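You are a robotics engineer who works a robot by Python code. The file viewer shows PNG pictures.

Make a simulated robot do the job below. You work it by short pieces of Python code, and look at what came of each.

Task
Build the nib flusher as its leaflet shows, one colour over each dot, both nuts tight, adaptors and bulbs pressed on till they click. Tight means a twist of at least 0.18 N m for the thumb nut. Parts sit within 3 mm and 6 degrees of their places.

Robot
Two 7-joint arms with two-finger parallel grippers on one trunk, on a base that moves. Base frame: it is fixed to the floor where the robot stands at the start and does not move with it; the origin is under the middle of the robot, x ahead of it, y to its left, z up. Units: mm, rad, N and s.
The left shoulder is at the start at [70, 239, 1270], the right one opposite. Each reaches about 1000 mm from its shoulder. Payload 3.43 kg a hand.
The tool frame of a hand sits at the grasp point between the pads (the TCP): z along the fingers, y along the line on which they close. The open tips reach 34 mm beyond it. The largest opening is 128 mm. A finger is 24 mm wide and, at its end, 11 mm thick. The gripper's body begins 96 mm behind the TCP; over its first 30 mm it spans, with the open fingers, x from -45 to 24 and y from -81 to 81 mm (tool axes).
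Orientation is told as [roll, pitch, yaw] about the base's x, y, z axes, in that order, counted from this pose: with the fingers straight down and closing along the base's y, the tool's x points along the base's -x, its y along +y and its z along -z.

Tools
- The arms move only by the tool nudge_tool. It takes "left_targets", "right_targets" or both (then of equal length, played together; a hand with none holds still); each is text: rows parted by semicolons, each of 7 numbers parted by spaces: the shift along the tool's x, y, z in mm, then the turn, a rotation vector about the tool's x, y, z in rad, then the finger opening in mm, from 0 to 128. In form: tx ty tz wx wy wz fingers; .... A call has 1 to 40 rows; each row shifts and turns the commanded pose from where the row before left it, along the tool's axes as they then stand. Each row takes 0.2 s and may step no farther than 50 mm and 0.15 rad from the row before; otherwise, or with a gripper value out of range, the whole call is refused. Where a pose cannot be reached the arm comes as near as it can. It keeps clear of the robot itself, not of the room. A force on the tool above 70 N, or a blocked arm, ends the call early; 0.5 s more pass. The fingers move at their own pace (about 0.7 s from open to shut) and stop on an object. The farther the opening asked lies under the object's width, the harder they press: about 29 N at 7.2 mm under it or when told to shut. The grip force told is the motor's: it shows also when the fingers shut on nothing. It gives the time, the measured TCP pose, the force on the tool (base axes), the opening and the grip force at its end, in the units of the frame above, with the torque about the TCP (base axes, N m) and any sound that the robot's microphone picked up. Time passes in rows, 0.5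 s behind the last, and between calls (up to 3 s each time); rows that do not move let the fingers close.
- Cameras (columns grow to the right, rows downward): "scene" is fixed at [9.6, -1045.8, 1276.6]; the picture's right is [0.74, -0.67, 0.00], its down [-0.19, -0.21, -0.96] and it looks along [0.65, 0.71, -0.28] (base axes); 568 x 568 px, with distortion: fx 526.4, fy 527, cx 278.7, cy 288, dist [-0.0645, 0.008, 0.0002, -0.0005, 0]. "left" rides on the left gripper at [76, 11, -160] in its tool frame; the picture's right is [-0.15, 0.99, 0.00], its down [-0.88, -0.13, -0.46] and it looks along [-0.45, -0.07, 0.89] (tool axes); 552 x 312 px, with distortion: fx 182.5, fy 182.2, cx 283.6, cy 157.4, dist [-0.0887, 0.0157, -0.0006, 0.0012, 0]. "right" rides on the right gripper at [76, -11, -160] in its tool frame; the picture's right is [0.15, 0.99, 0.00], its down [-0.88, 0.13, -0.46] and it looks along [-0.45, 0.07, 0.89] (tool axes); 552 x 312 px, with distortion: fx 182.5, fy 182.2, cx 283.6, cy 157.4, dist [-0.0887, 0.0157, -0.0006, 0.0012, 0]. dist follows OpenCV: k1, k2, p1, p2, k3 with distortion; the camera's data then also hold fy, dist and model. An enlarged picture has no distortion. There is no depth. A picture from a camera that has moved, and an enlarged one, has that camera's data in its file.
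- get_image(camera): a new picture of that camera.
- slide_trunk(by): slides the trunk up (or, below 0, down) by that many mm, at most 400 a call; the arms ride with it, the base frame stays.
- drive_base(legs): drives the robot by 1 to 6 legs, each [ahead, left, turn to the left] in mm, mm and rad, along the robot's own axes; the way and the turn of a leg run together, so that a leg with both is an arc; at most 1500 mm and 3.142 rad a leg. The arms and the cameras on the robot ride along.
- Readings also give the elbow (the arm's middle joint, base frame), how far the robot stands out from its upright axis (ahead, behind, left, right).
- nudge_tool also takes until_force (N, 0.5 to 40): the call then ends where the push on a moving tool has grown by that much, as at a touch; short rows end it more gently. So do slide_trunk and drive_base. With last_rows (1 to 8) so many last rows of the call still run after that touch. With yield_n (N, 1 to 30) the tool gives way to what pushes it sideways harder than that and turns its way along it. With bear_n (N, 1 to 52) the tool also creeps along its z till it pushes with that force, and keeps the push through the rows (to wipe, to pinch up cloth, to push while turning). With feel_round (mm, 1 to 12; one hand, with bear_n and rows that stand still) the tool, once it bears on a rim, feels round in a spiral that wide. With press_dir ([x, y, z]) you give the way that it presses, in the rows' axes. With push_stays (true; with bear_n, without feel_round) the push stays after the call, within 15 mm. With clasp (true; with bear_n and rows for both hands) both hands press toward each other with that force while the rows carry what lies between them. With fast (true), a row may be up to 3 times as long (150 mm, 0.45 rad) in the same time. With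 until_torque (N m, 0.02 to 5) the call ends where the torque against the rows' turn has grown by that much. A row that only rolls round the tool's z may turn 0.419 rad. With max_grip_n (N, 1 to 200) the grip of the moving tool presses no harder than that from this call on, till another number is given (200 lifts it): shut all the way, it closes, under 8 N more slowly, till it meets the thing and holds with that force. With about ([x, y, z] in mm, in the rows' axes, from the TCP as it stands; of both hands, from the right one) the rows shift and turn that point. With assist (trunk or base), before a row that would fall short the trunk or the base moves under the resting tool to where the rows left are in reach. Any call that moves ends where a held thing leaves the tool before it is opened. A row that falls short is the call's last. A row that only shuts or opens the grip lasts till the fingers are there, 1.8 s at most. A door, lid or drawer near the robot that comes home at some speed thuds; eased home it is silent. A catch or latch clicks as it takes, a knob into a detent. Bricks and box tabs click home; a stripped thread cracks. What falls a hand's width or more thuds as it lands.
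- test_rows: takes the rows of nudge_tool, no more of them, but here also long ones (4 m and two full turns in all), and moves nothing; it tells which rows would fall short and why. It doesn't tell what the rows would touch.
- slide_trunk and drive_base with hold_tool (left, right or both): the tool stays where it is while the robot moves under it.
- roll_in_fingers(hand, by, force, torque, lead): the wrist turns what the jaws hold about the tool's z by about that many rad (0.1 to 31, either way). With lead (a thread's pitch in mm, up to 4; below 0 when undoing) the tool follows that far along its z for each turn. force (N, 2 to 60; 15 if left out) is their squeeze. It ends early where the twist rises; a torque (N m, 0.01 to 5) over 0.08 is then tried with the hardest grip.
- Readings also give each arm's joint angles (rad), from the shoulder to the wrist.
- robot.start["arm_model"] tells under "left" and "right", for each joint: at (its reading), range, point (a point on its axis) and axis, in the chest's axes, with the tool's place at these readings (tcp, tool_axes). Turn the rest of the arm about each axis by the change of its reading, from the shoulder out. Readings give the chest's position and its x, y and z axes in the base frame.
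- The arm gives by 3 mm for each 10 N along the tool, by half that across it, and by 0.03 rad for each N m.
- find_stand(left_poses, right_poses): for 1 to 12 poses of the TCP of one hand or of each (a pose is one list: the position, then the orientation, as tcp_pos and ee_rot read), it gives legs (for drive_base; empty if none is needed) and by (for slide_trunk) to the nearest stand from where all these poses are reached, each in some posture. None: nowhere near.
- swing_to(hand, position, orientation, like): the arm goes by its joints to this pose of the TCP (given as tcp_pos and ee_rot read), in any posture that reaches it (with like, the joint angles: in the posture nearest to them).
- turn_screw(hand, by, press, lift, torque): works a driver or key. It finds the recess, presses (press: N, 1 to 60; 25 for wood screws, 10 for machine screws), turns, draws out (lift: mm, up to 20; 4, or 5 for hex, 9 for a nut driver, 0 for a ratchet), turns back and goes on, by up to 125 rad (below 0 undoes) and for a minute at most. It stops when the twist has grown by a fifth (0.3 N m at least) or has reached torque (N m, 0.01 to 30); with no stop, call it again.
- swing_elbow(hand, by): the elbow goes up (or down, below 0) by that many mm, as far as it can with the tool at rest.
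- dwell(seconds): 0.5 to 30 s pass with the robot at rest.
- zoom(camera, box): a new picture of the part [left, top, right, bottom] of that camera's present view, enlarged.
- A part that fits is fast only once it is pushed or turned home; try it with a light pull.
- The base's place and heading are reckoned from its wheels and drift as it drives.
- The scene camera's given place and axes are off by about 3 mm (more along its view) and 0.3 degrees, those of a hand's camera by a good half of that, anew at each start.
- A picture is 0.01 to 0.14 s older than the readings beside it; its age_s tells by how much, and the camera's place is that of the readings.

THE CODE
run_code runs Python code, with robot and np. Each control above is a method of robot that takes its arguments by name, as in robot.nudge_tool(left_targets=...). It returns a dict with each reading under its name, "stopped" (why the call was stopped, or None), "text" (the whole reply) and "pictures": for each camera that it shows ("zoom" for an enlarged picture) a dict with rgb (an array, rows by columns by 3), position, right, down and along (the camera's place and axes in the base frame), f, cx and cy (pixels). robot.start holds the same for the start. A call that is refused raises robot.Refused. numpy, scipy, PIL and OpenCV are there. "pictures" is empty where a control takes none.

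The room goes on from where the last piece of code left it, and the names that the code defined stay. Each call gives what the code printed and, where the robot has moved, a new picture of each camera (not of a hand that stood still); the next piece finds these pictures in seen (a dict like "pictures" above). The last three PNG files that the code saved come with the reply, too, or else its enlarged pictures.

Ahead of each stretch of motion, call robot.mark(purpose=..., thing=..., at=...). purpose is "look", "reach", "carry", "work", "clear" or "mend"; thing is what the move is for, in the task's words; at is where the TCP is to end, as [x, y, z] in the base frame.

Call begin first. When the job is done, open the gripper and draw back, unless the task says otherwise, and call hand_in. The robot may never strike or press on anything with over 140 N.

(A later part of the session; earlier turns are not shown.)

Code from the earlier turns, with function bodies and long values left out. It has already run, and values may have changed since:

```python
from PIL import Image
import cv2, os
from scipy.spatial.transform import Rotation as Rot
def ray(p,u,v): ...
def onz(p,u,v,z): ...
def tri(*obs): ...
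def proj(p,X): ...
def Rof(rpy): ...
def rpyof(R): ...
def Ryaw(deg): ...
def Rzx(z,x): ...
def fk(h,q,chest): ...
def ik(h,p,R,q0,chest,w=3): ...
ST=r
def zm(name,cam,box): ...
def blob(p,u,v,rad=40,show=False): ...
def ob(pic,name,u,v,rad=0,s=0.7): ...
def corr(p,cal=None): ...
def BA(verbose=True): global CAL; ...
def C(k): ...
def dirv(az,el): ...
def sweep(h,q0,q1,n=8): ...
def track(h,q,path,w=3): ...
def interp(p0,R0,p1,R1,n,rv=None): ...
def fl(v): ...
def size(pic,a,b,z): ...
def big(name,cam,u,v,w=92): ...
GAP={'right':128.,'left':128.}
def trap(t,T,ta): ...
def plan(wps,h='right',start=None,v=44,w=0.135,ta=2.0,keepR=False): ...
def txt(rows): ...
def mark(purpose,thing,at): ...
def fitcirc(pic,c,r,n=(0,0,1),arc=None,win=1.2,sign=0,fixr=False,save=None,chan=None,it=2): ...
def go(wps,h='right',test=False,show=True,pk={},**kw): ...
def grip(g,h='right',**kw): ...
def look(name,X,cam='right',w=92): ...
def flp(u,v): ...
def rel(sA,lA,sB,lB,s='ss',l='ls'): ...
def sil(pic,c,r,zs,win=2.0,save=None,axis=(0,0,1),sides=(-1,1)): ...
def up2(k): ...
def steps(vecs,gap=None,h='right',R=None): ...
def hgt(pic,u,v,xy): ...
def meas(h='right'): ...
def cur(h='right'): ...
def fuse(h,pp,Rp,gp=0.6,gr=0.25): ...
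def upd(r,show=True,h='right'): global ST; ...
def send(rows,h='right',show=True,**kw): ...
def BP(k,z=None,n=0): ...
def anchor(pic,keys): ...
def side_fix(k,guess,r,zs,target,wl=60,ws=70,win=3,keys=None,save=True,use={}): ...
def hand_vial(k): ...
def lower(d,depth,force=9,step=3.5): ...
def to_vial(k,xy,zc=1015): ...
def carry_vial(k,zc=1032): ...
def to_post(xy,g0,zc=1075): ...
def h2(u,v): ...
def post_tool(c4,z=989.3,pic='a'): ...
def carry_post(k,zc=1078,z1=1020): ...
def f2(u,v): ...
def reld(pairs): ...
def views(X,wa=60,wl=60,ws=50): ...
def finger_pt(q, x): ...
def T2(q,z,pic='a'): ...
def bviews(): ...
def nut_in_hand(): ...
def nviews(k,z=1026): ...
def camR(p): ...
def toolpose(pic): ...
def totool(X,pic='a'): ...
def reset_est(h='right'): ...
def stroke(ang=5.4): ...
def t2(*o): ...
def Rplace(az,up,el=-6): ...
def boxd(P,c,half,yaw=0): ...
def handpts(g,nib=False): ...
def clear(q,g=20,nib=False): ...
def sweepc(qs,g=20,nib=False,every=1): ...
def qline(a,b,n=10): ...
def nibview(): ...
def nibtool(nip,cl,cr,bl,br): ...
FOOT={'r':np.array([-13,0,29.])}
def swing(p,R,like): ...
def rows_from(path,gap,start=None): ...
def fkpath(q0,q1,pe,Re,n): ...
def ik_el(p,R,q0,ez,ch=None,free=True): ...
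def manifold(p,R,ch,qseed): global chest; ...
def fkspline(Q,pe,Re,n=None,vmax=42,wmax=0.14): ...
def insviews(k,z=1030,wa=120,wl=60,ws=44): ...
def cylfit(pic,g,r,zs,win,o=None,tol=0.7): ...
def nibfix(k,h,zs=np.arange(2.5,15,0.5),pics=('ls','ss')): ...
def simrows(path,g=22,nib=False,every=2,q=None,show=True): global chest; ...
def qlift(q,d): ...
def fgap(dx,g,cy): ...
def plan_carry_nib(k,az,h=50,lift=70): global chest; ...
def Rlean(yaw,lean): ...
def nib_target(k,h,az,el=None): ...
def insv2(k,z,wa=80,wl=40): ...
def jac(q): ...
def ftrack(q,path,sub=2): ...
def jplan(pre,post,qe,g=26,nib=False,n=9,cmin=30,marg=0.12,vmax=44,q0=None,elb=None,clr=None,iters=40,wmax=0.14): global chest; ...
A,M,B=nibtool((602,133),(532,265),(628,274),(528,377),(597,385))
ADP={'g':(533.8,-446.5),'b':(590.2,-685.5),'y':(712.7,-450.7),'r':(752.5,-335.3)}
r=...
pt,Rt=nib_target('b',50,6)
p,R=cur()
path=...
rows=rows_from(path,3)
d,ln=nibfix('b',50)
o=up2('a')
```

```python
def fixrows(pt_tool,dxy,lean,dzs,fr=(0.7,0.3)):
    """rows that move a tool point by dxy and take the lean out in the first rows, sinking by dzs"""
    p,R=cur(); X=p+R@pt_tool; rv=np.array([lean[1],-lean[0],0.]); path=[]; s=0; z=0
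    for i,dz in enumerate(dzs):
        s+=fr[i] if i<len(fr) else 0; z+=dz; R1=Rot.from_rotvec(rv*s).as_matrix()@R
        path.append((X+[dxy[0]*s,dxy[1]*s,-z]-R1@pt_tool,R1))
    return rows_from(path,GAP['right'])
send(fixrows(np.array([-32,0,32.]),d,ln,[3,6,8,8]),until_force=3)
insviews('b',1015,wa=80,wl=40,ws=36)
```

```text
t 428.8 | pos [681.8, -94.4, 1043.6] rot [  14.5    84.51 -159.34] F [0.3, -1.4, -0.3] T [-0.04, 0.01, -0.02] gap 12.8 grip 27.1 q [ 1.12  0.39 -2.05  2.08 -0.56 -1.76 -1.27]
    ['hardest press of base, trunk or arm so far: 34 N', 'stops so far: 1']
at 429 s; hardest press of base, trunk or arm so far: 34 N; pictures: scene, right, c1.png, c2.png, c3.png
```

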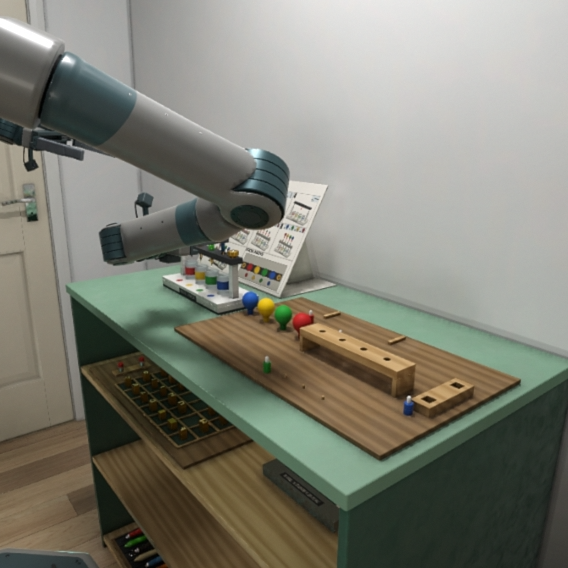

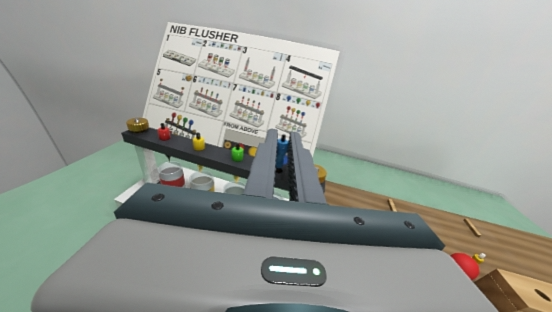

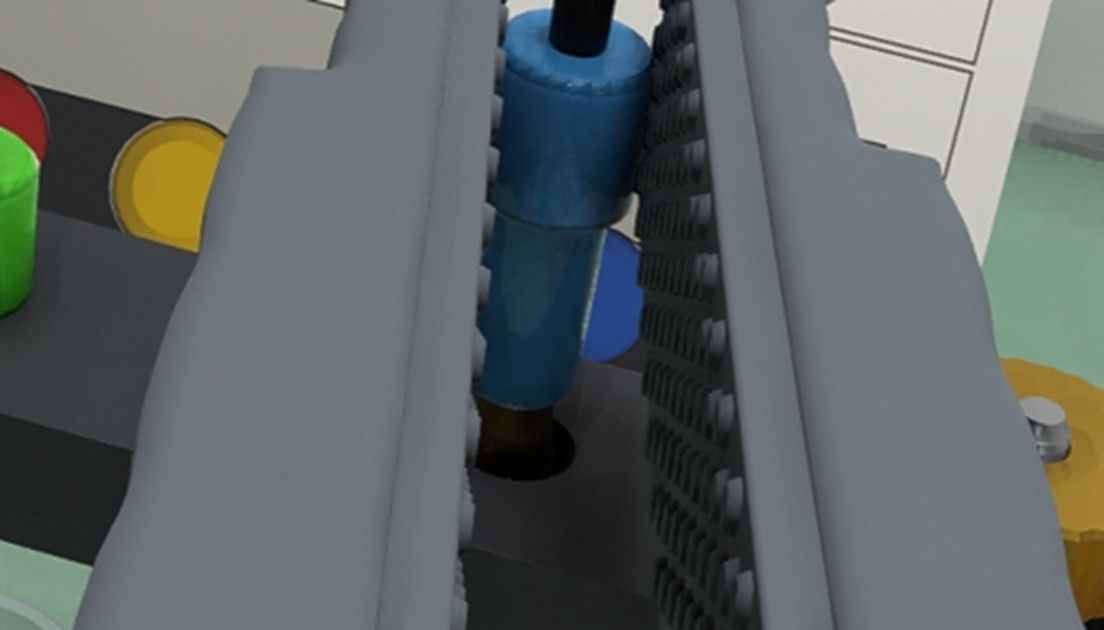

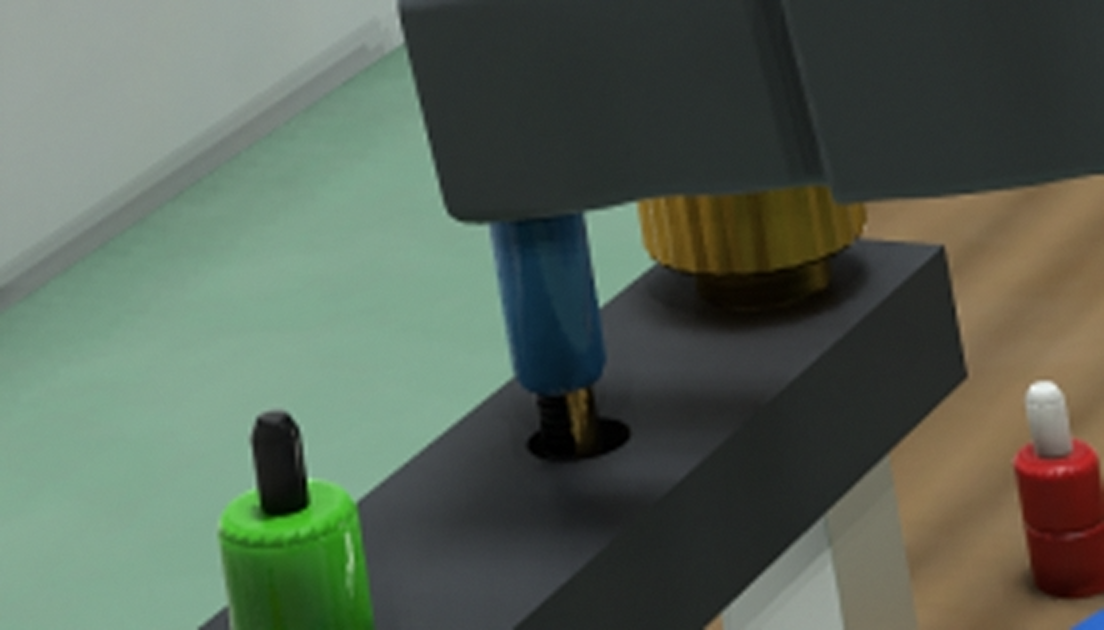

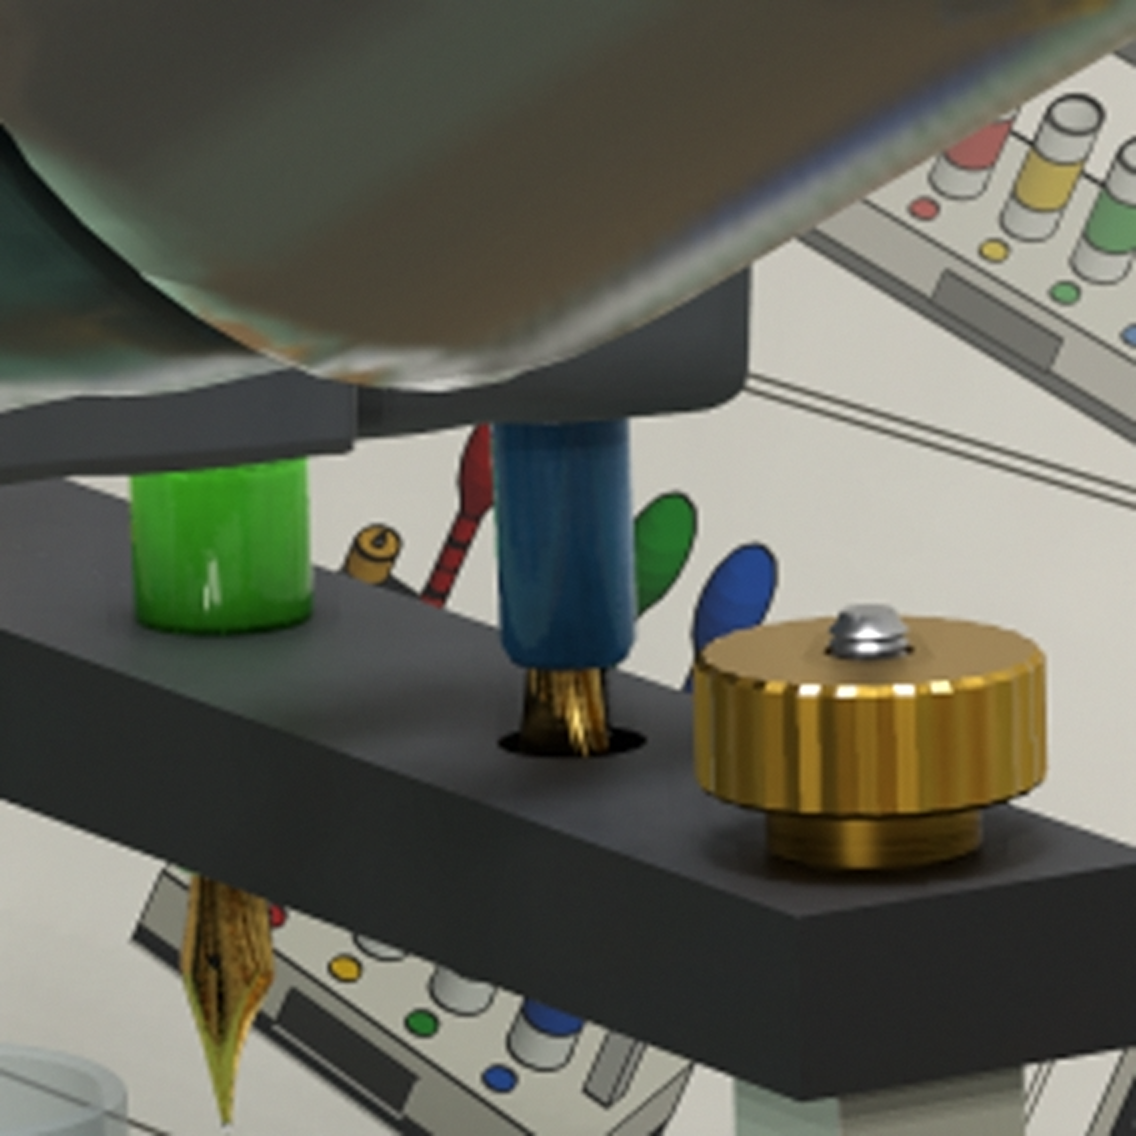

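```python
send(steps([[-0.45,-0.9,-3],[0,0,-3],[0,0,-4],[0,0,-5],[0,0,-5],[0,0,-3.5]]),until_force=4)
insviews('b',1010,wa=80,wl=40,ws=36)
```

```text
t 430.1 | pos [681.6, -94.1, 1037.1] rot [  18.28   84.4  -155.73] F [-0.2, -0.3, -1.1] T [0.02, 0.01, 0.01] gap 12.8 grip 27.0 q [ 1.09  0.39 -2.04  2.07 -0.58 -1.75 -1.29]
    ['hardest press of base, trunk or arm so far: 34 N', 'stops so far: 1', "stopped in row 4 (right hand): the force on the tool changed by as much as was asked; the commanded pose now lies on the row's line, as far along as the tool got"]
at 430 s; hardest press of base, trunk or arm so far: 34 N; pictures: scene, right, c1.png, c2.png, c3.png
```

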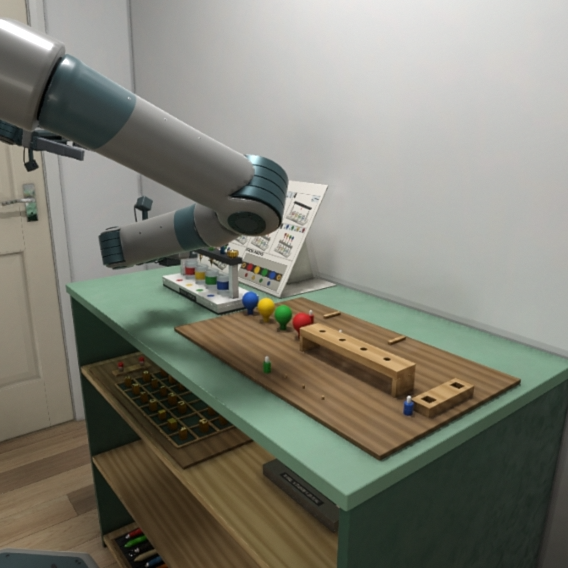

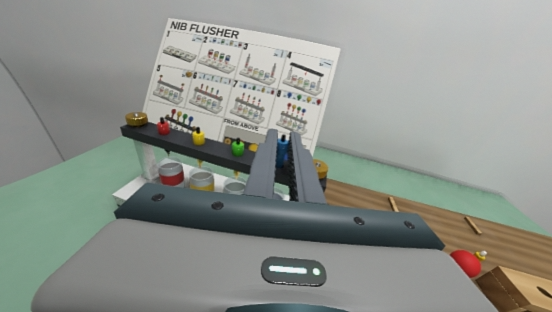

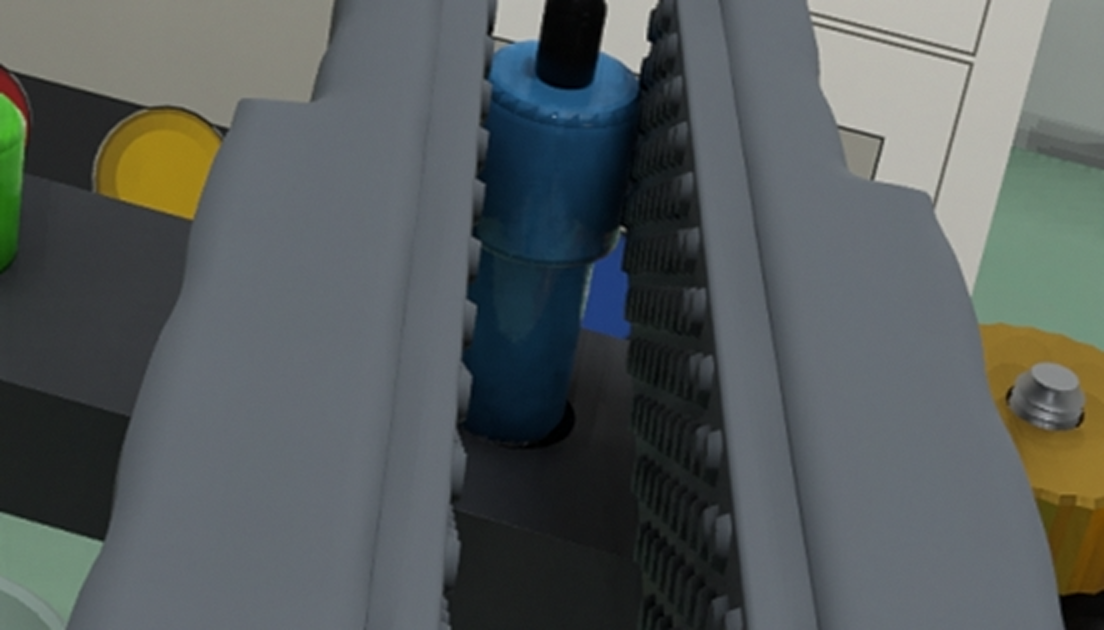

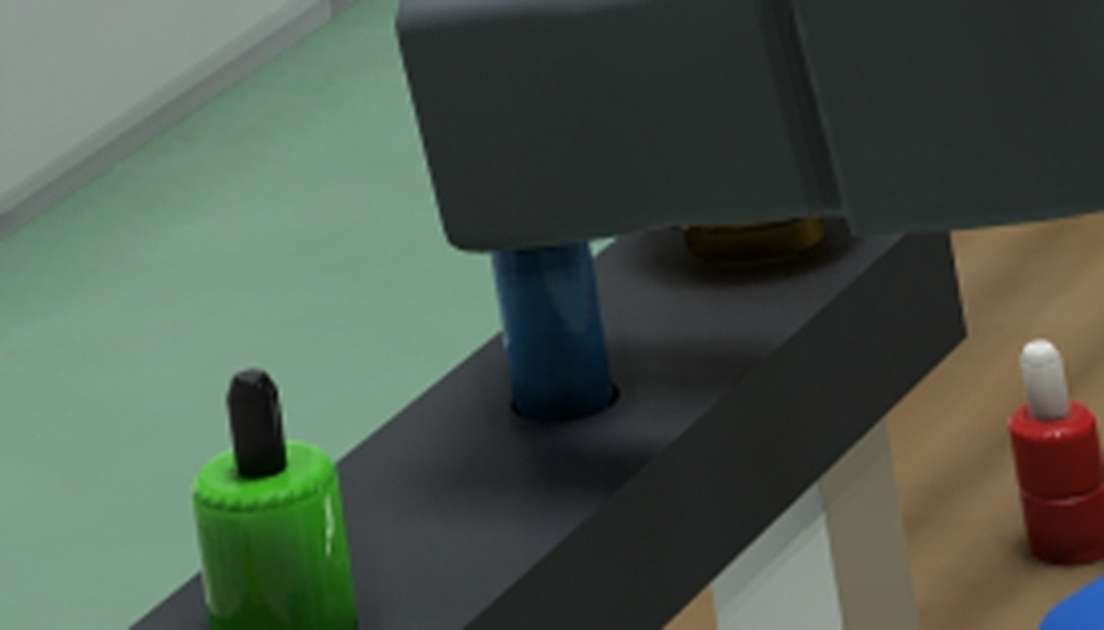

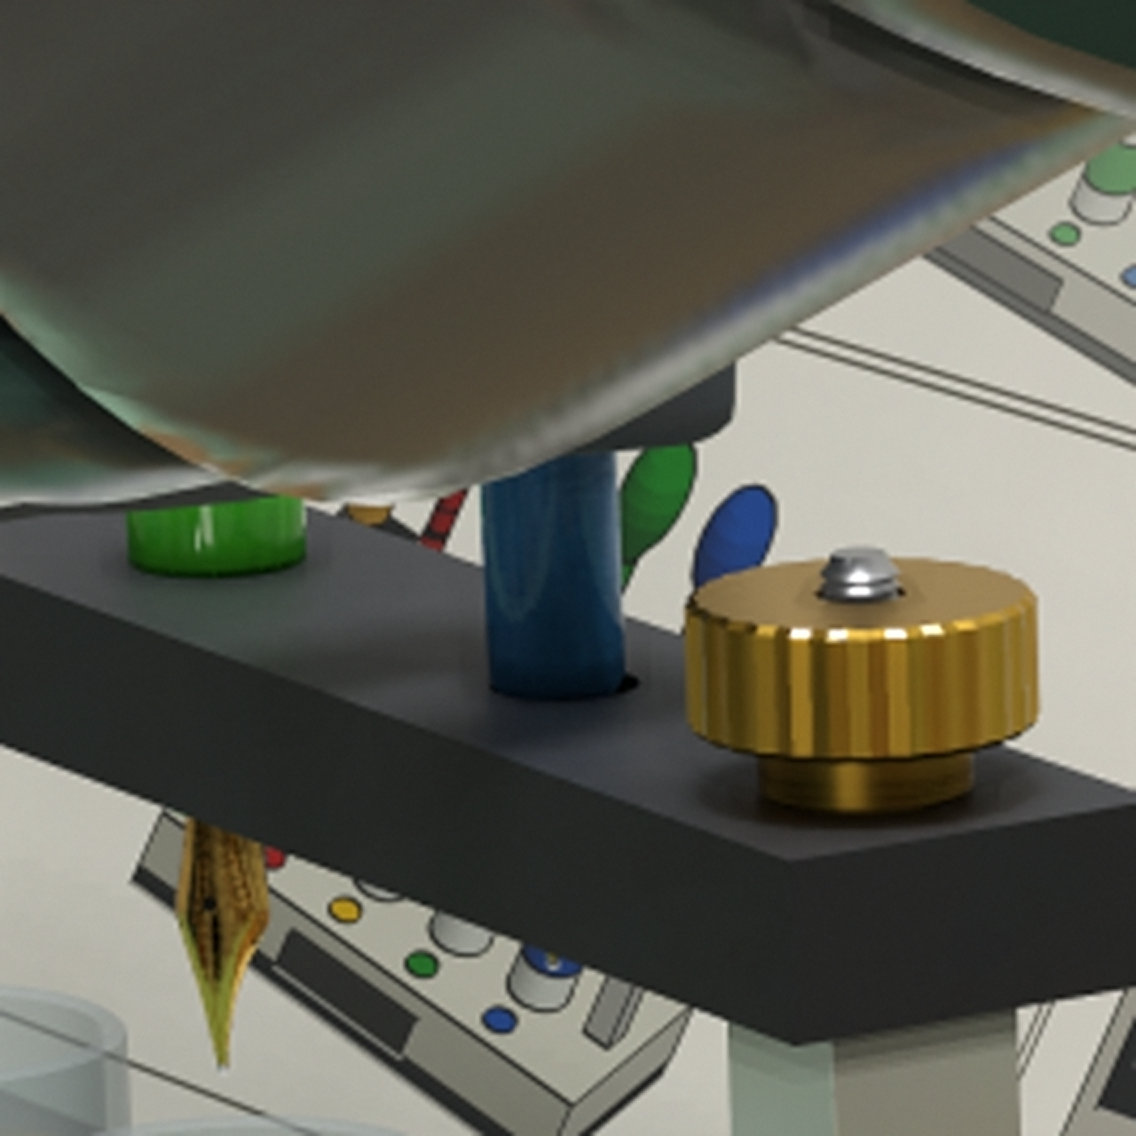

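```python
send(steps([[0,-1.1,0],[0,0,-2],[0,0,-3],[0,0,-5],[0,0,-4],[0,0,-3]]),until_force=5)
insviews('b',1010,wa=80,wl=40,ws=36)
```

```text
t 431.9 | pos [682.0, -95.8, 1021.2] rot [  18.11   84.68 -156.02] F [-0.2, 1.4, 1.1] T [0.08, -0.01, 0.05] gap 12.8 grip 26.8 q [ 1.07  0.39 -2.05  2.03 -0.61 -1.73 -1.26]
    ['hardest press of base, trunk or arm so far: 34 N', 'stops so far: 1']
at 432 s; hardest press of base, trunk or arm so far: 34 N; pictures: scene, right, c1.png, c2.png, c3.png
```

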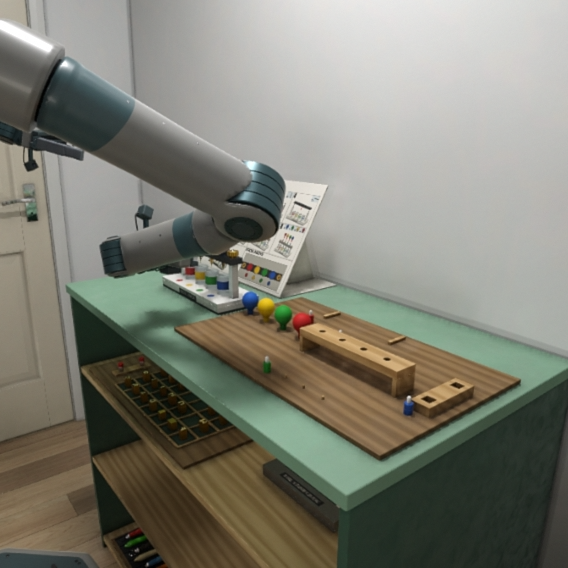

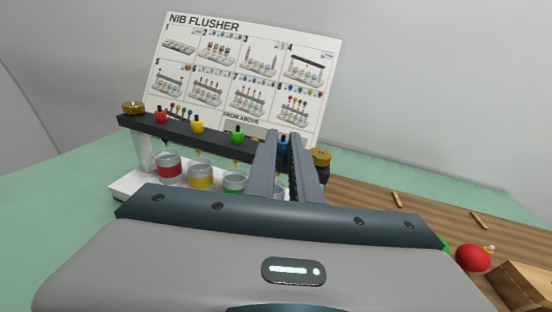

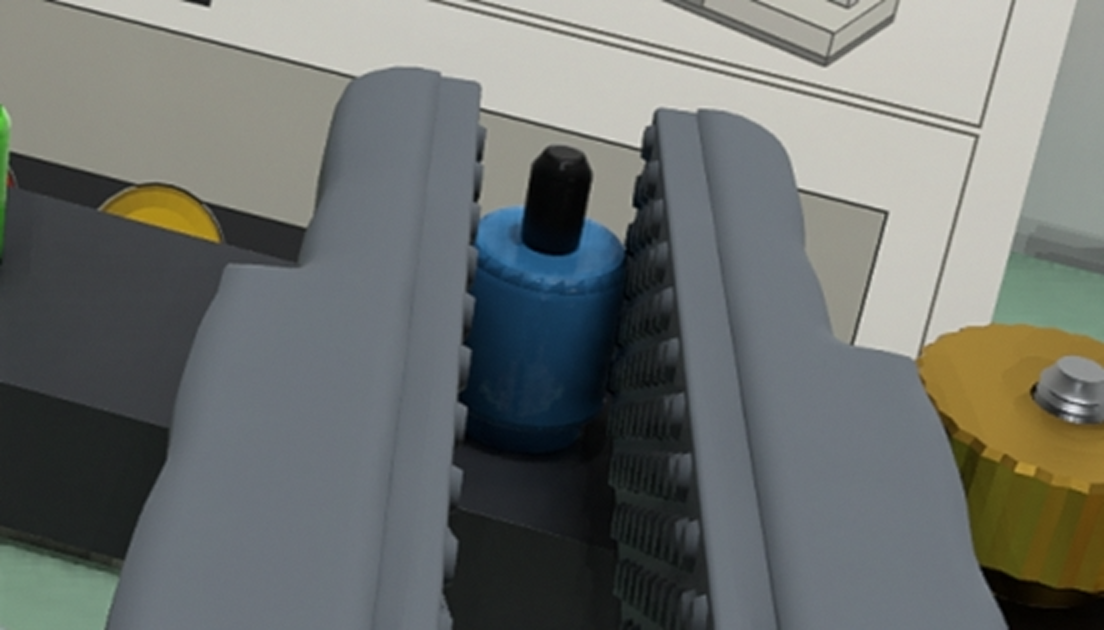

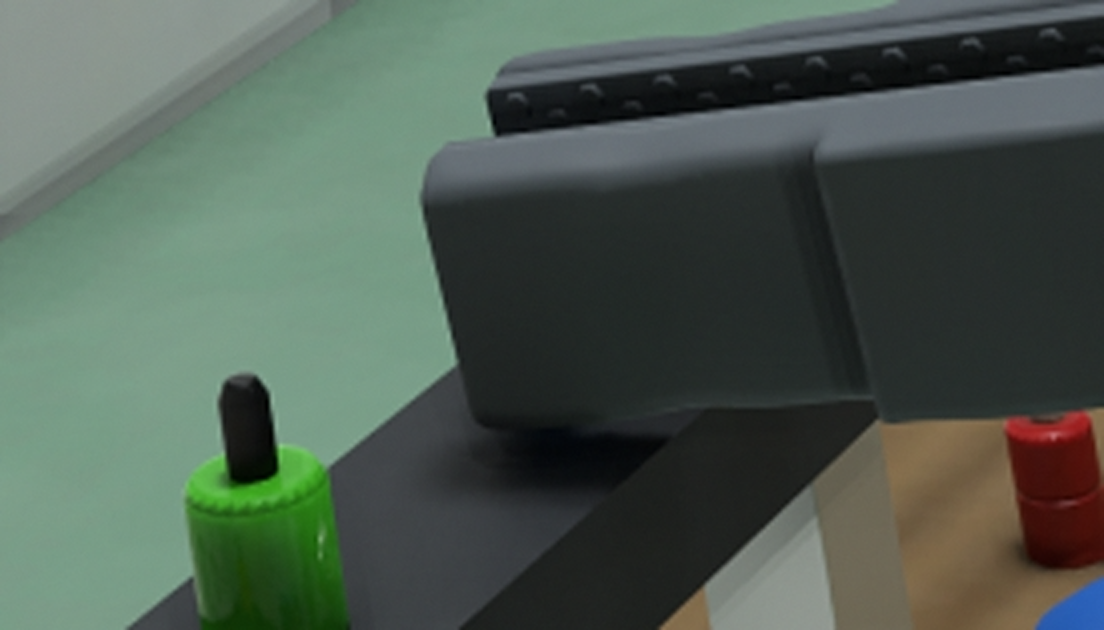

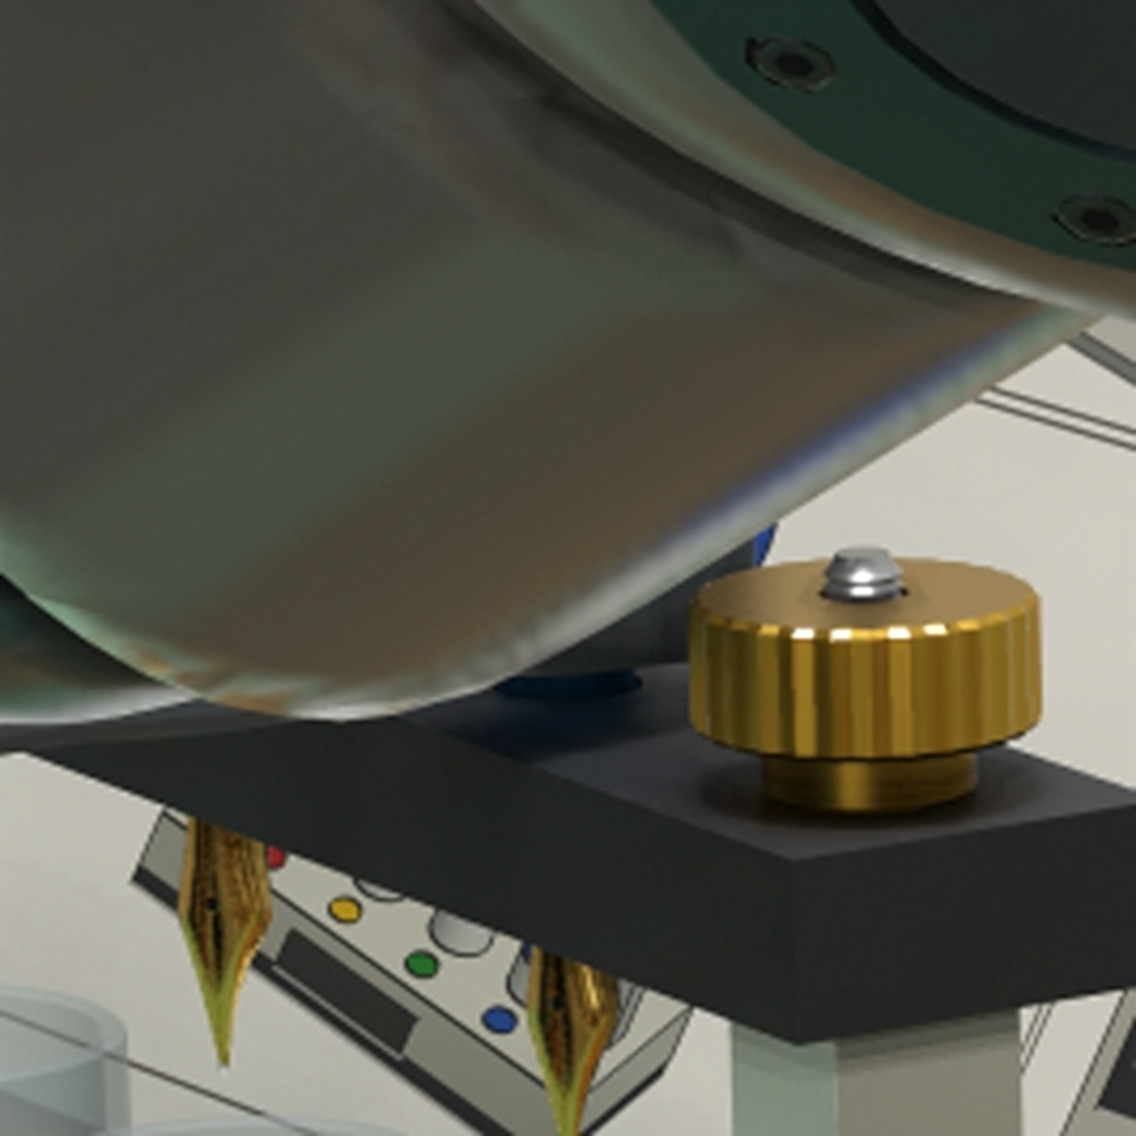

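```python
mark('clear','blue nib',cur()[0])
grip(22)
insv2('b',1008)
a=big('lf1','right',232,85,120); b=big('lf2','right',300,85,90)
Image.fromarray(np.vstack([up2('lf1'),up2('lf2')])).save('c2.png')
```

```text
t 432.5 | pos [682.3, -97.1, 1020.4] rot [  18.28   84.45 -155.67] F [0.0, 0.7, 0.1] T [0.04, -0.02, -0.03] gap 21.6 grip 0.1 q [ 1.07  0.39 -2.05  2.03 -0.6  -1.73 -1.26]
    ['hardest press of base, trunk or arm so far: 34 N', 'stops so far: 1']
at 433 s; hardest press of base, trunk or arm so far: 34 N; pictures: scene, right, c1.png, c2.png
```

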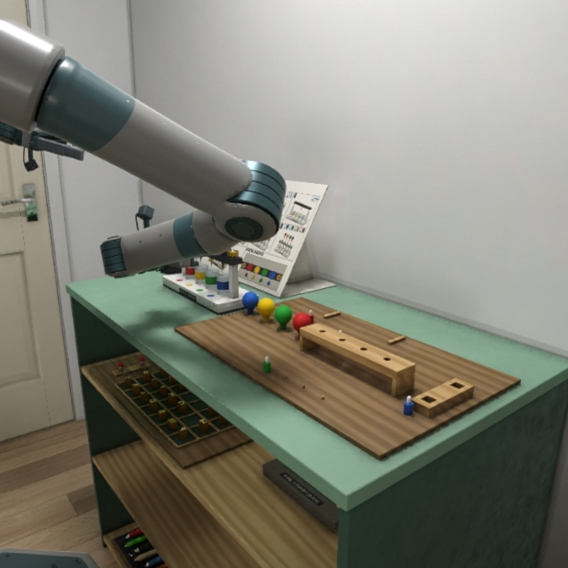

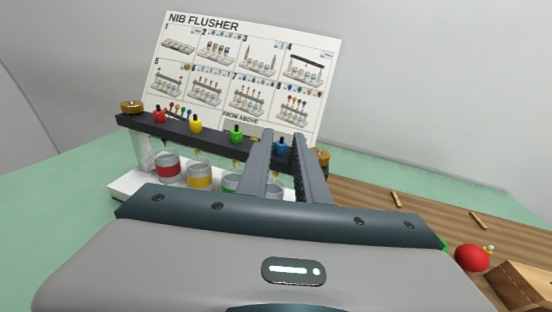

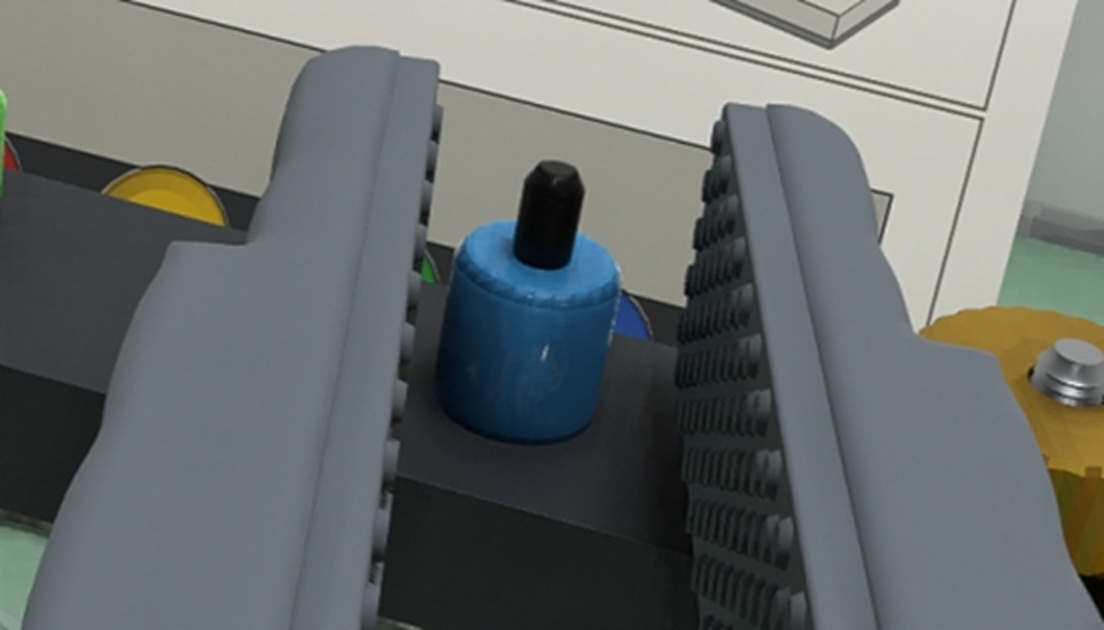

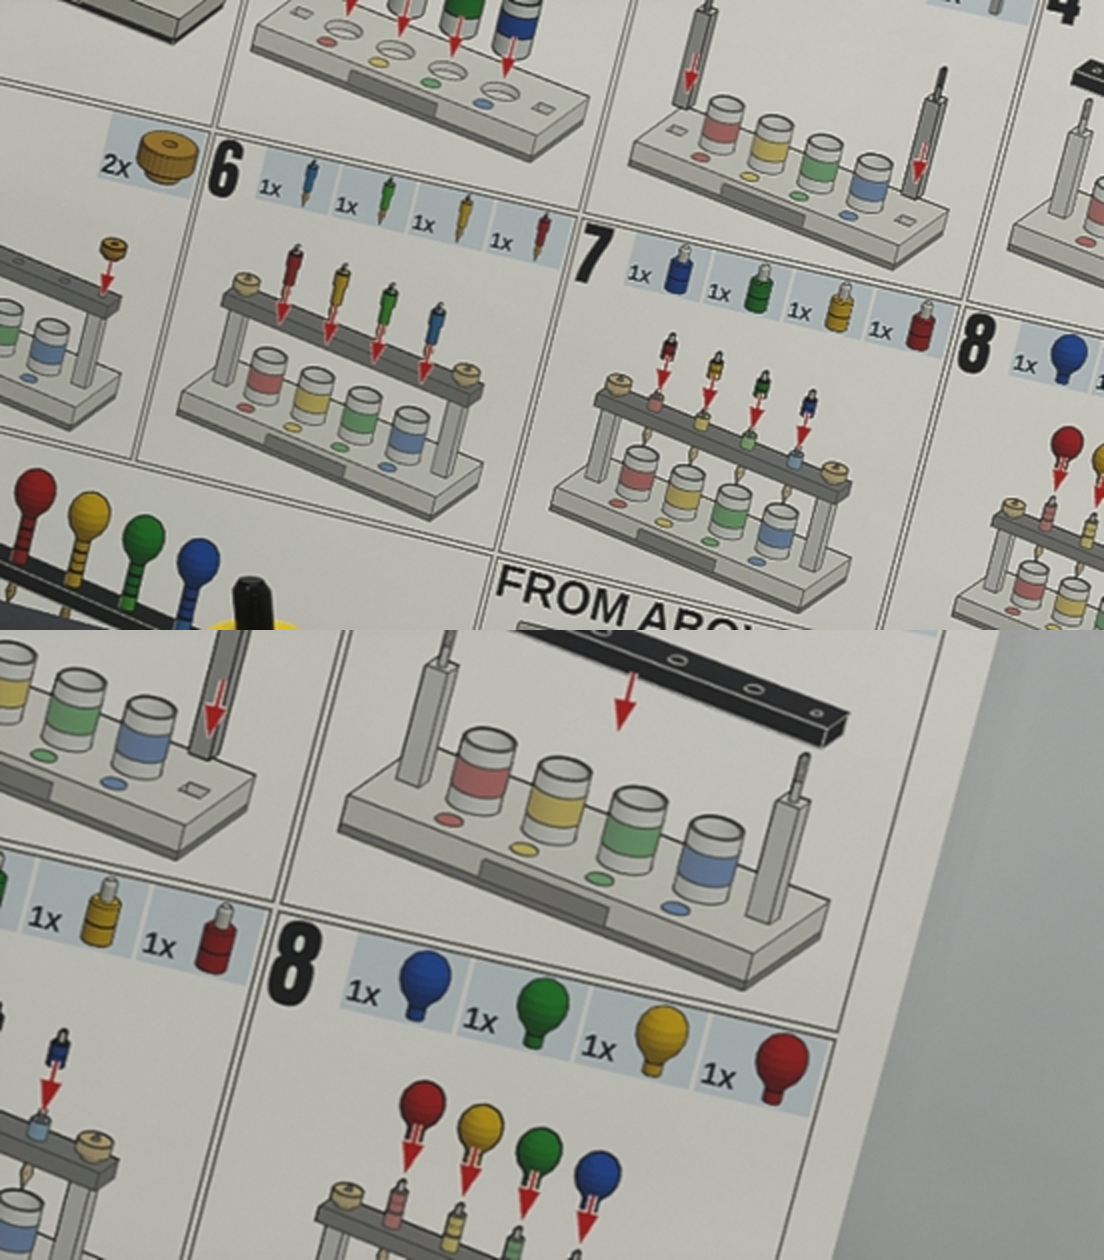

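```python
a=big('lf1','right',213,70,34); b=big('lf2','right',246,105,40)
Image.fromarray(np.vstack([up2('lf1'),up2('lf2')])).save('c1.png')
look('l',BP('y',985),'left',110); Image.fromarray(up2('l')[::-1,::-1]).save('c2.png')
print(C('l')['position'])
look('a',BP('y',975),w=130); Image.fromarray(up2('a')).save('c3.png')
```

```text
[ 468.85  384.28 1194.92]
at 433 s; hardest press of base, trunk or arm so far: 34 N; pictures: c1.png, c2.png, c3.png
```

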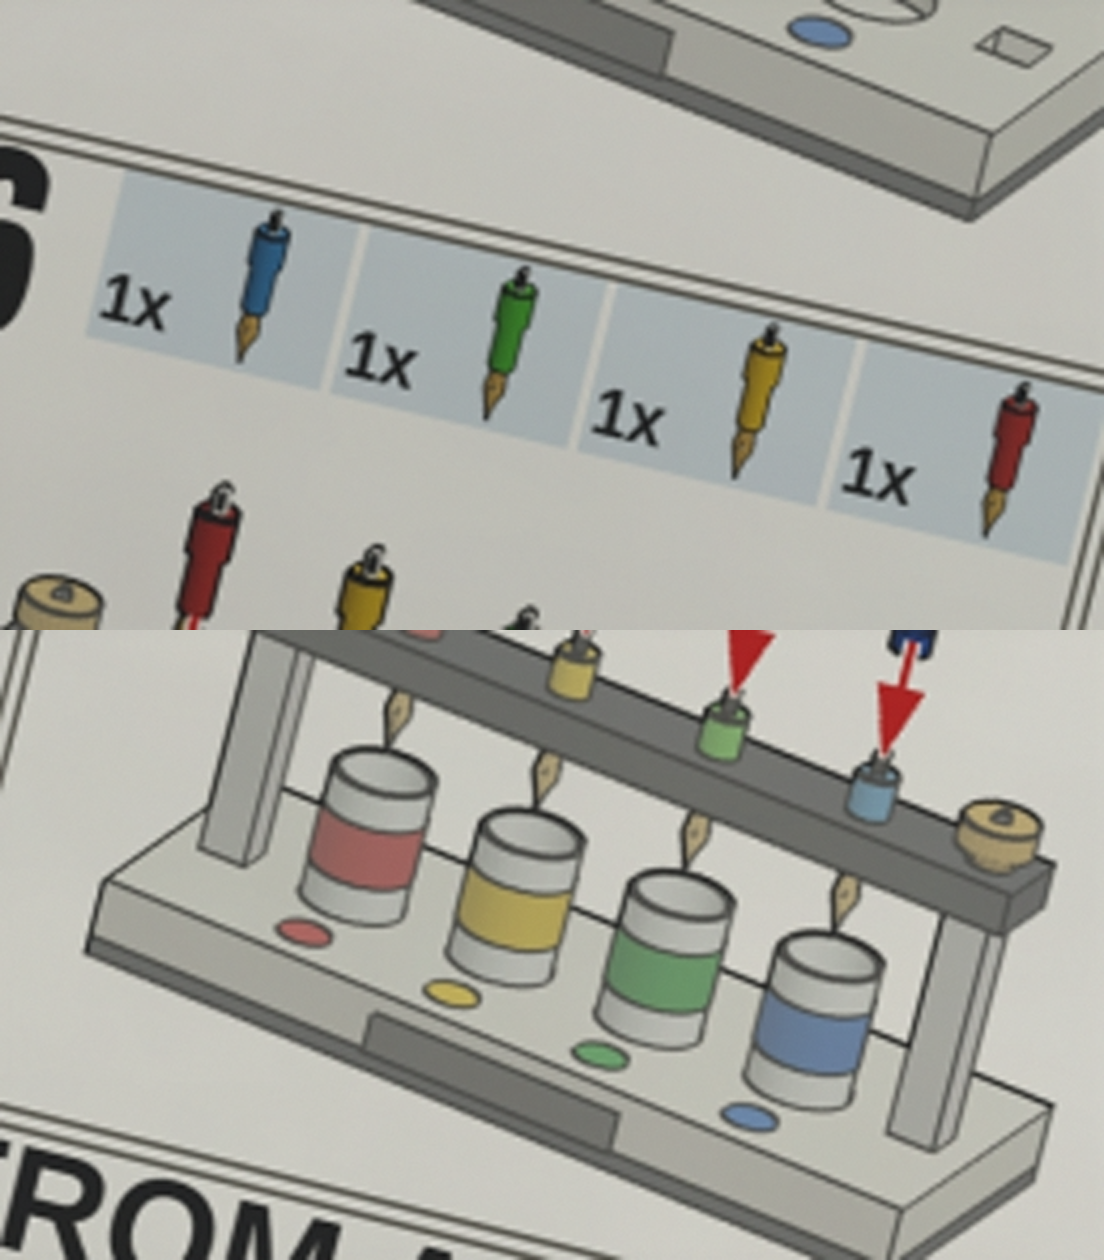

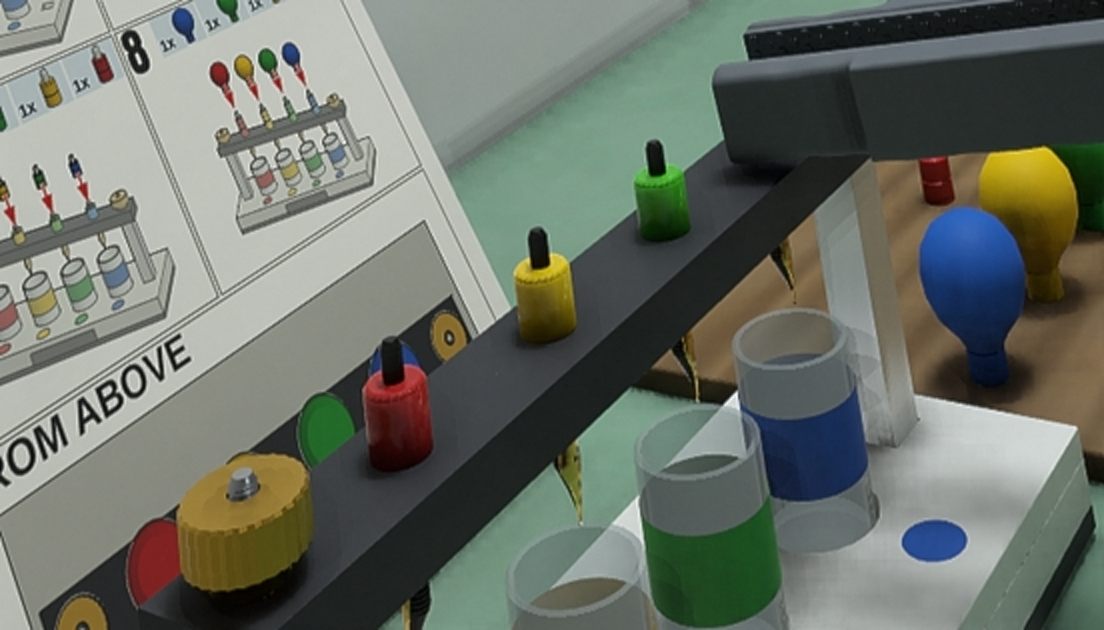

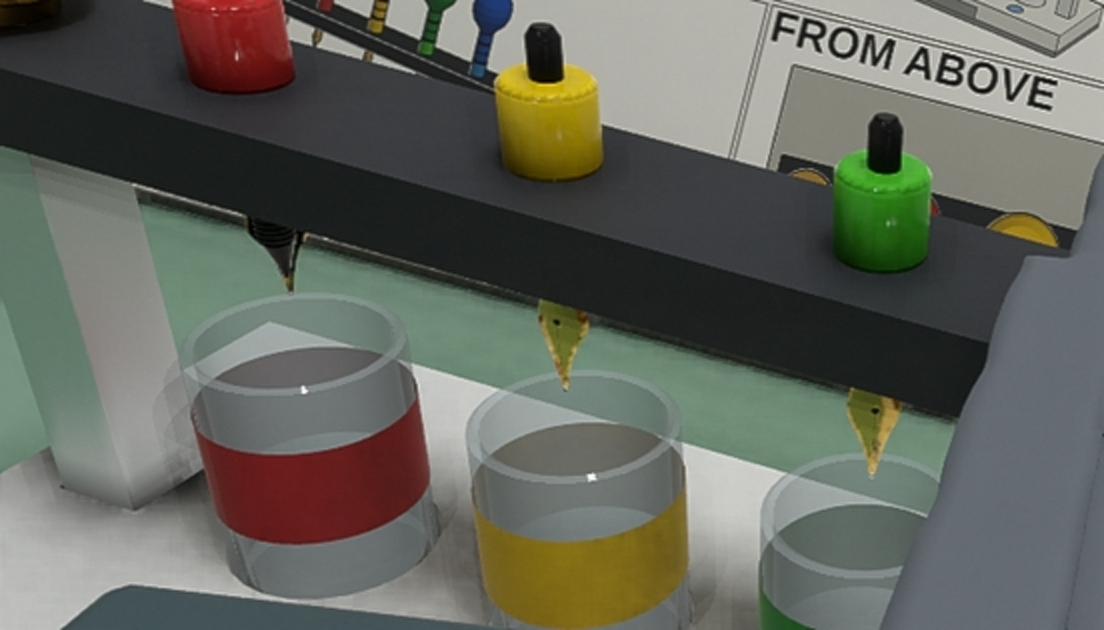

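```python
for k,q in (('r',(510,388)),('y',(482,333)),('g',(618,283))):
    X=onz(C('ad'+k),*h2(*q),916.3); print(k,X,ADP[k]); ADP[k]=tuple(X[:2])
print('peg',onz(C('adg'),*h2(103+252,477),893))
print('scene g',onz(C('asg'),*h2(352+218,245+100),916.3),'b',onz(C('asb'),*h2(1053-700+218,215+100),916.3))
chest=np.array(ST['chest position'])
for k in 'ryb':
  for yaw in (125,-55,-71):
    for z in (1057,1085):
        q,e=ik('right',BP(k,z),Ryaw(yaw),np.array([1.35,0.7,-1.5,1.5,1.2,-1.7,-0.95+np.radians(125-yaw)]),chest)
        o,p,el=clear(q,14); print(k,yaw,z,q.round(2),round(e,2),'elbow',el.round(),'left',round(o['left']),'leaflet',round(o['leaflet']))
```

```text
r [ 750.35 -335.75  916.3 ] (752.5, -335.3)
y [ 710.77 -450.6   916.3 ] (712.7, -450.7)
g [ 532.69 -447.33  916.3 ] (533.8, -446.5)
peg [ 543.52 -440.31  893.  ]
scene g [ 534.72 -446.45  916.3 ] b [ 590.16 -685.39  916.3 ]
r 125 1057 [ 1.33 -0.03 -1.43  1.22  1.3  -1.63 -0.96] 0.04 elbow [ 584. -238. 1283.] left 148 leaflet 152
r 125 1085 [ 1.37 -0.03 -1.41  1.23  1.33 -1.66 -0.95] 0.04 elbow [ 588. -239. 1299.] left 151 leaflet 165
r -55 1057 [ 1.33 -0.03 -1.43  1.22  1.3  -1.63  2.19] 0.04 elbow [ 584. -239. 1283.] left 94 leaflet 152
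r -55 1085 [ 1.37 -0.03 -1.41  1.23  1.33 -1.66  2.2 ] 0.04 elbow [ 588. -239. 1299.] left 93 leaflet 165
r -71 1057 [ 1.33 -0.03 -1.43  1.22  1.3  -1.63  2.46] 0.04 elbow [ 584. -239. 1283.] left 90 leaflet 152
r -71 1085 [ 1.37 -0.03 -1.41  1.23  1.33 -1.66  2.48] 0.04 elbow [ 588. -239. 1299.] left 88 leaflet 166
y 125 1057 [ 1.33  0.1  -1.43  1.37  1.31 -1.64 -0.93] 0.02 elbow [ 586. -295. 1279.] left 191 leaflet 152
y 125 1085 [ 1.36  0.1  -1.41  1.39  1.34 -1.67 -0.92] 0.02 elbow [ 589. -296. 1295.] left 193 leaflet 166
y -55 1057 [ 1.33  0.1  -1.43  1.37  1.31 -1.64  2.21] 0.02 elbow [ 586. -295. 1279.] left 136 leaflet 152
y -55 1085 [ 1.36  0.1  -1.41  1.39  1.34 -1.67  2.22] 0.02 elbow [ 589. -296. 1295.] left 135 leaflet 166
y -71 1057 [ 1.33  0.1  -1.43  1.38  1.31 -1.64  2.49] 0.02 elbow [ 586. -295. 1279.] left 132 leaflet 152
y -71 1085 [ 1.36  0.1  -1.41  1.39  1.34 -1.67  2.5 ] 0.02 elbow [ 589. -296. 1295.] left 130 leaflet 166
b 125 1057 [ 1.31  0.35 -1.42  1.61  1.34 -1.64 -0.95] 0.01 elbow [ 569. -400. 1279.] left 276 leaflet 152
b 125 1085 [ 1.35  0.35 -1.4   1.62  1.37 -1.67 -0.94] 0.01 elbow [ 573. -401. 1294.] left 277 leaflet 166
b -55 1057 [ 1.31  0.35 -1.42  1.61  1.34 -1.64  2.19] 0.01 elbow [ 569. -401. 1279.] left 221 leaflet 152
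b -55 1085 [ 1.35  0.35 -1.4   1.62  1.37 -1.67  2.2 ] 0.01 elbow [ 573. -401. 1294.] left 220 leaflet 166
b -71 1057 [ 1.31  0.35 -1.42  1.61  1.34 -1.64  2.47] 0.01 elbow [ 569. -401. 1279.] left 216 leaflet 152
b -71 1085 [ 1.35  0.35 -1.4   1.62  1.37 -1.67  2.48] 0.01 elbow [ 573. -401. 1294.] left 215 leaflet 166
at 433 s; hardest press of base, trunk or arm so far: 34 N; pictures: none, as the robot has not moved
```

```python
ADP['r']=(751.2,-335.5); ADP['y']=(711.6,-450.6); ADP['g']=(533.7,-446.8)
p,R=cur(); Re=Ryaw(30); pe=np.array([*ADP['r'],935.])
path=jplan([(p+[-15,-1.6,10],R),(p+[-36,-4,26],R)],[(pe+[0,0,50],Re),(pe+[0,0,25],Re),(pe,Re)],[1.0,0.6,-1.3,1.5,1.1,-1.5,0.4],g=28,elb=1230,cmin=35)
rows=rows_from(path,28); rows[:4,6]=[22,22,24,26]
print(len(rows),robot.test_rows(right_targets=txt(rows))['text'])
```

```text
cost 0.63 rows 27 margin 0.14
[ 674.  -97. 1026.] zax [ 0.99  0.1  -0.09] q [ 1.07  0.4  -2.05  2.06 -0.61 -1.75 -1.28] elb 1170 clear 1 -12
[ 650.  -99. 1043.] zax [ 0.99  0.1  -0.09] q [ 1.07  0.4  -2.06  2.14 -0.63 -1.83 -1.32] elb 1169 clear 1 8
[ 644. -121. 1064.] zax [ 0.98  0.14 -0.16] q [ 1.11  0.49 -2.02  2.27 -0.56 -1.77 -1.29] elb 1190 clear 1 24
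[ 652. -144. 1074.] zax [ 0.96  0.15 -0.25] q [ 1.14  0.59 -1.97  2.33 -0.44 -1.67 -1.21] elb 1211 clear 1 28
[ 659. -165. 1078.] zax [ 0.93  0.14 -0.33] q [ 1.16  0.66 -1.91  2.37 -0.31 -1.61 -1.14] elb 1226 clear 1 37
[ 666. -182. 1078.] zax [ 0.91  0.13 -0.4 ] q [ 1.17  0.71 -1.85  2.37 -0.19 -1.56 -1.06] elb 1235 clear 1 38
[ 675. -196. 1075.] zax [ 0.88  0.11 -0.47] q [ 1.18  0.74 -1.79  2.36 -0.07 -1.51 -0.99] elb 1242 clear 1 37
[ 683. -208. 1071.] zax [ 0.84  0.08 -0.53] q [ 1.18  0.77 -1.73  2.35  0.04 -1.48 -0.92] elb 1247 clear 1 38
[ 690. -220. 1067.] zax [ 0.81  0.06 -0.59] q [ 1.18  0.78 -1.68  2.32  0.16 -1.46 -0.86] elb 1250 clear 1 43
[ 698. -231. 1063.] zax [ 0.77  0.03 -0.64] q [ 1.17  0.79 -1.63  2.29  0.26 -1.45 -0.79] elb 1252 clear 1 50
[ 704. -241. 1058.] zax [ 0.72  0.   -0.69] q [ 1.17  0.8  -1.58  2.25  0.36 -1.45 -0.73] elb 1253 clear 1 61
[ 711. -251. 1053.] zax [ 0.68 -0.02 -0.74] q [ 1.17  0.8  -1.53  2.21  0.45 -1.45 -0.66] elb 1253 clear 2 68
[ 717. -260. 1049.] zax [ 0.63 -0.04 -0.78] q [ 1.16  0.8  -1.49  2.16  0.53 -1.45 -0.6 ] elb 1252 clear 2 63
[ 722. -268. 1044.] zax [ 0.58 -0.06 -0.81] q [ 1.15  0.79 -1.45  2.12  0.61 -1.46 -0.54] elb 1251 clear 2 59
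[ 728. -276. 1039.] zax [ 0.53 -0.07 -0.85] q [ 1.14  0.79 -1.41  2.07  0.68 -1.47 -0.47] elb 1249 clear 2 56
[ 732. -284. 1035.] zax [ 0.47 -0.08 -0.88] q [ 1.13  0.78 -1.38  2.02  0.75 -1.49 -0.4 ] elb 1247 clear 2 53
[ 737. -291. 1031.] zax [ 0.42 -0.08 -0.9 ] q [ 1.13  0.78 -1.34  1.96  0.81 -1.5  -0.34] elb 1244 clear 2 52
[ 740. -299. 1026.] zax [ 0.37 -0.09 -0.93] q [ 1.12  0.77 -1.31  1.91  0.87 -1.52 -0.27] elb 1242 clear 2 49
[ 744. -305. 1020.] zax [ 0.31 -0.08 -0.95] q [ 1.11  0.76 -1.28  1.85  0.92 -1.53 -0.2 ] elb 1238 clear 2 44
[ 747. -311. 1012.] zax [ 0.26 -0.07 -0.96] q [ 1.09  0.75 -1.26  1.79  0.97 -1.54 -0.13] elb 1233 clear 2 38
[ 749. -317. 1006.] zax [ 0.2  -0.06 -0.98] q [ 1.08  0.74 -1.23  1.74  1.02 -1.55 -0.06] elb 1230 clear 2 35
[ 750. -323. 1006.] zax [ 0.15 -0.05 -0.99] q [ 1.08  0.73 -1.2   1.68  1.07 -1.58  0.02] elb 1229 clear 2 36
[ 751. -329. 1008.] zax [ 0.09 -0.04 -1.  ] q [ 1.08  0.72 -1.17  1.63  1.12 -1.61  0.09] elb 1229 clear 2 38
[ 751. -333. 1006.] zax [ 0.03 -0.02 -1.  ] q [ 1.08  0.71 -1.15  1.58  1.16 -1.64  0.17] elb 1227 clear 2 38
[ 751. -336.  975.] zax [-0.  0. -1.] q [ 1.04  0.69 -1.15  1.51  1.16 -1.6   0.2 ] elb 1213 clear 2 24
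[ 751. -335.  945.] zax [ 0. -0. -1.] q [ 1.01  0.67 -1.16  1.47  1.14 -1.55  0.18] elb 1200 clear 4 13
[ 751. -336.  935.] zax [-0.  0. -1.] q [ 0.99  0.67 -1.17  1.46  1.13 -1.54  0.18] elb 1196 clear 0 11
27 every row is in reach
at 433 s; hardest press of base, trunk or arm so far: 34 N; pictures: scene
```

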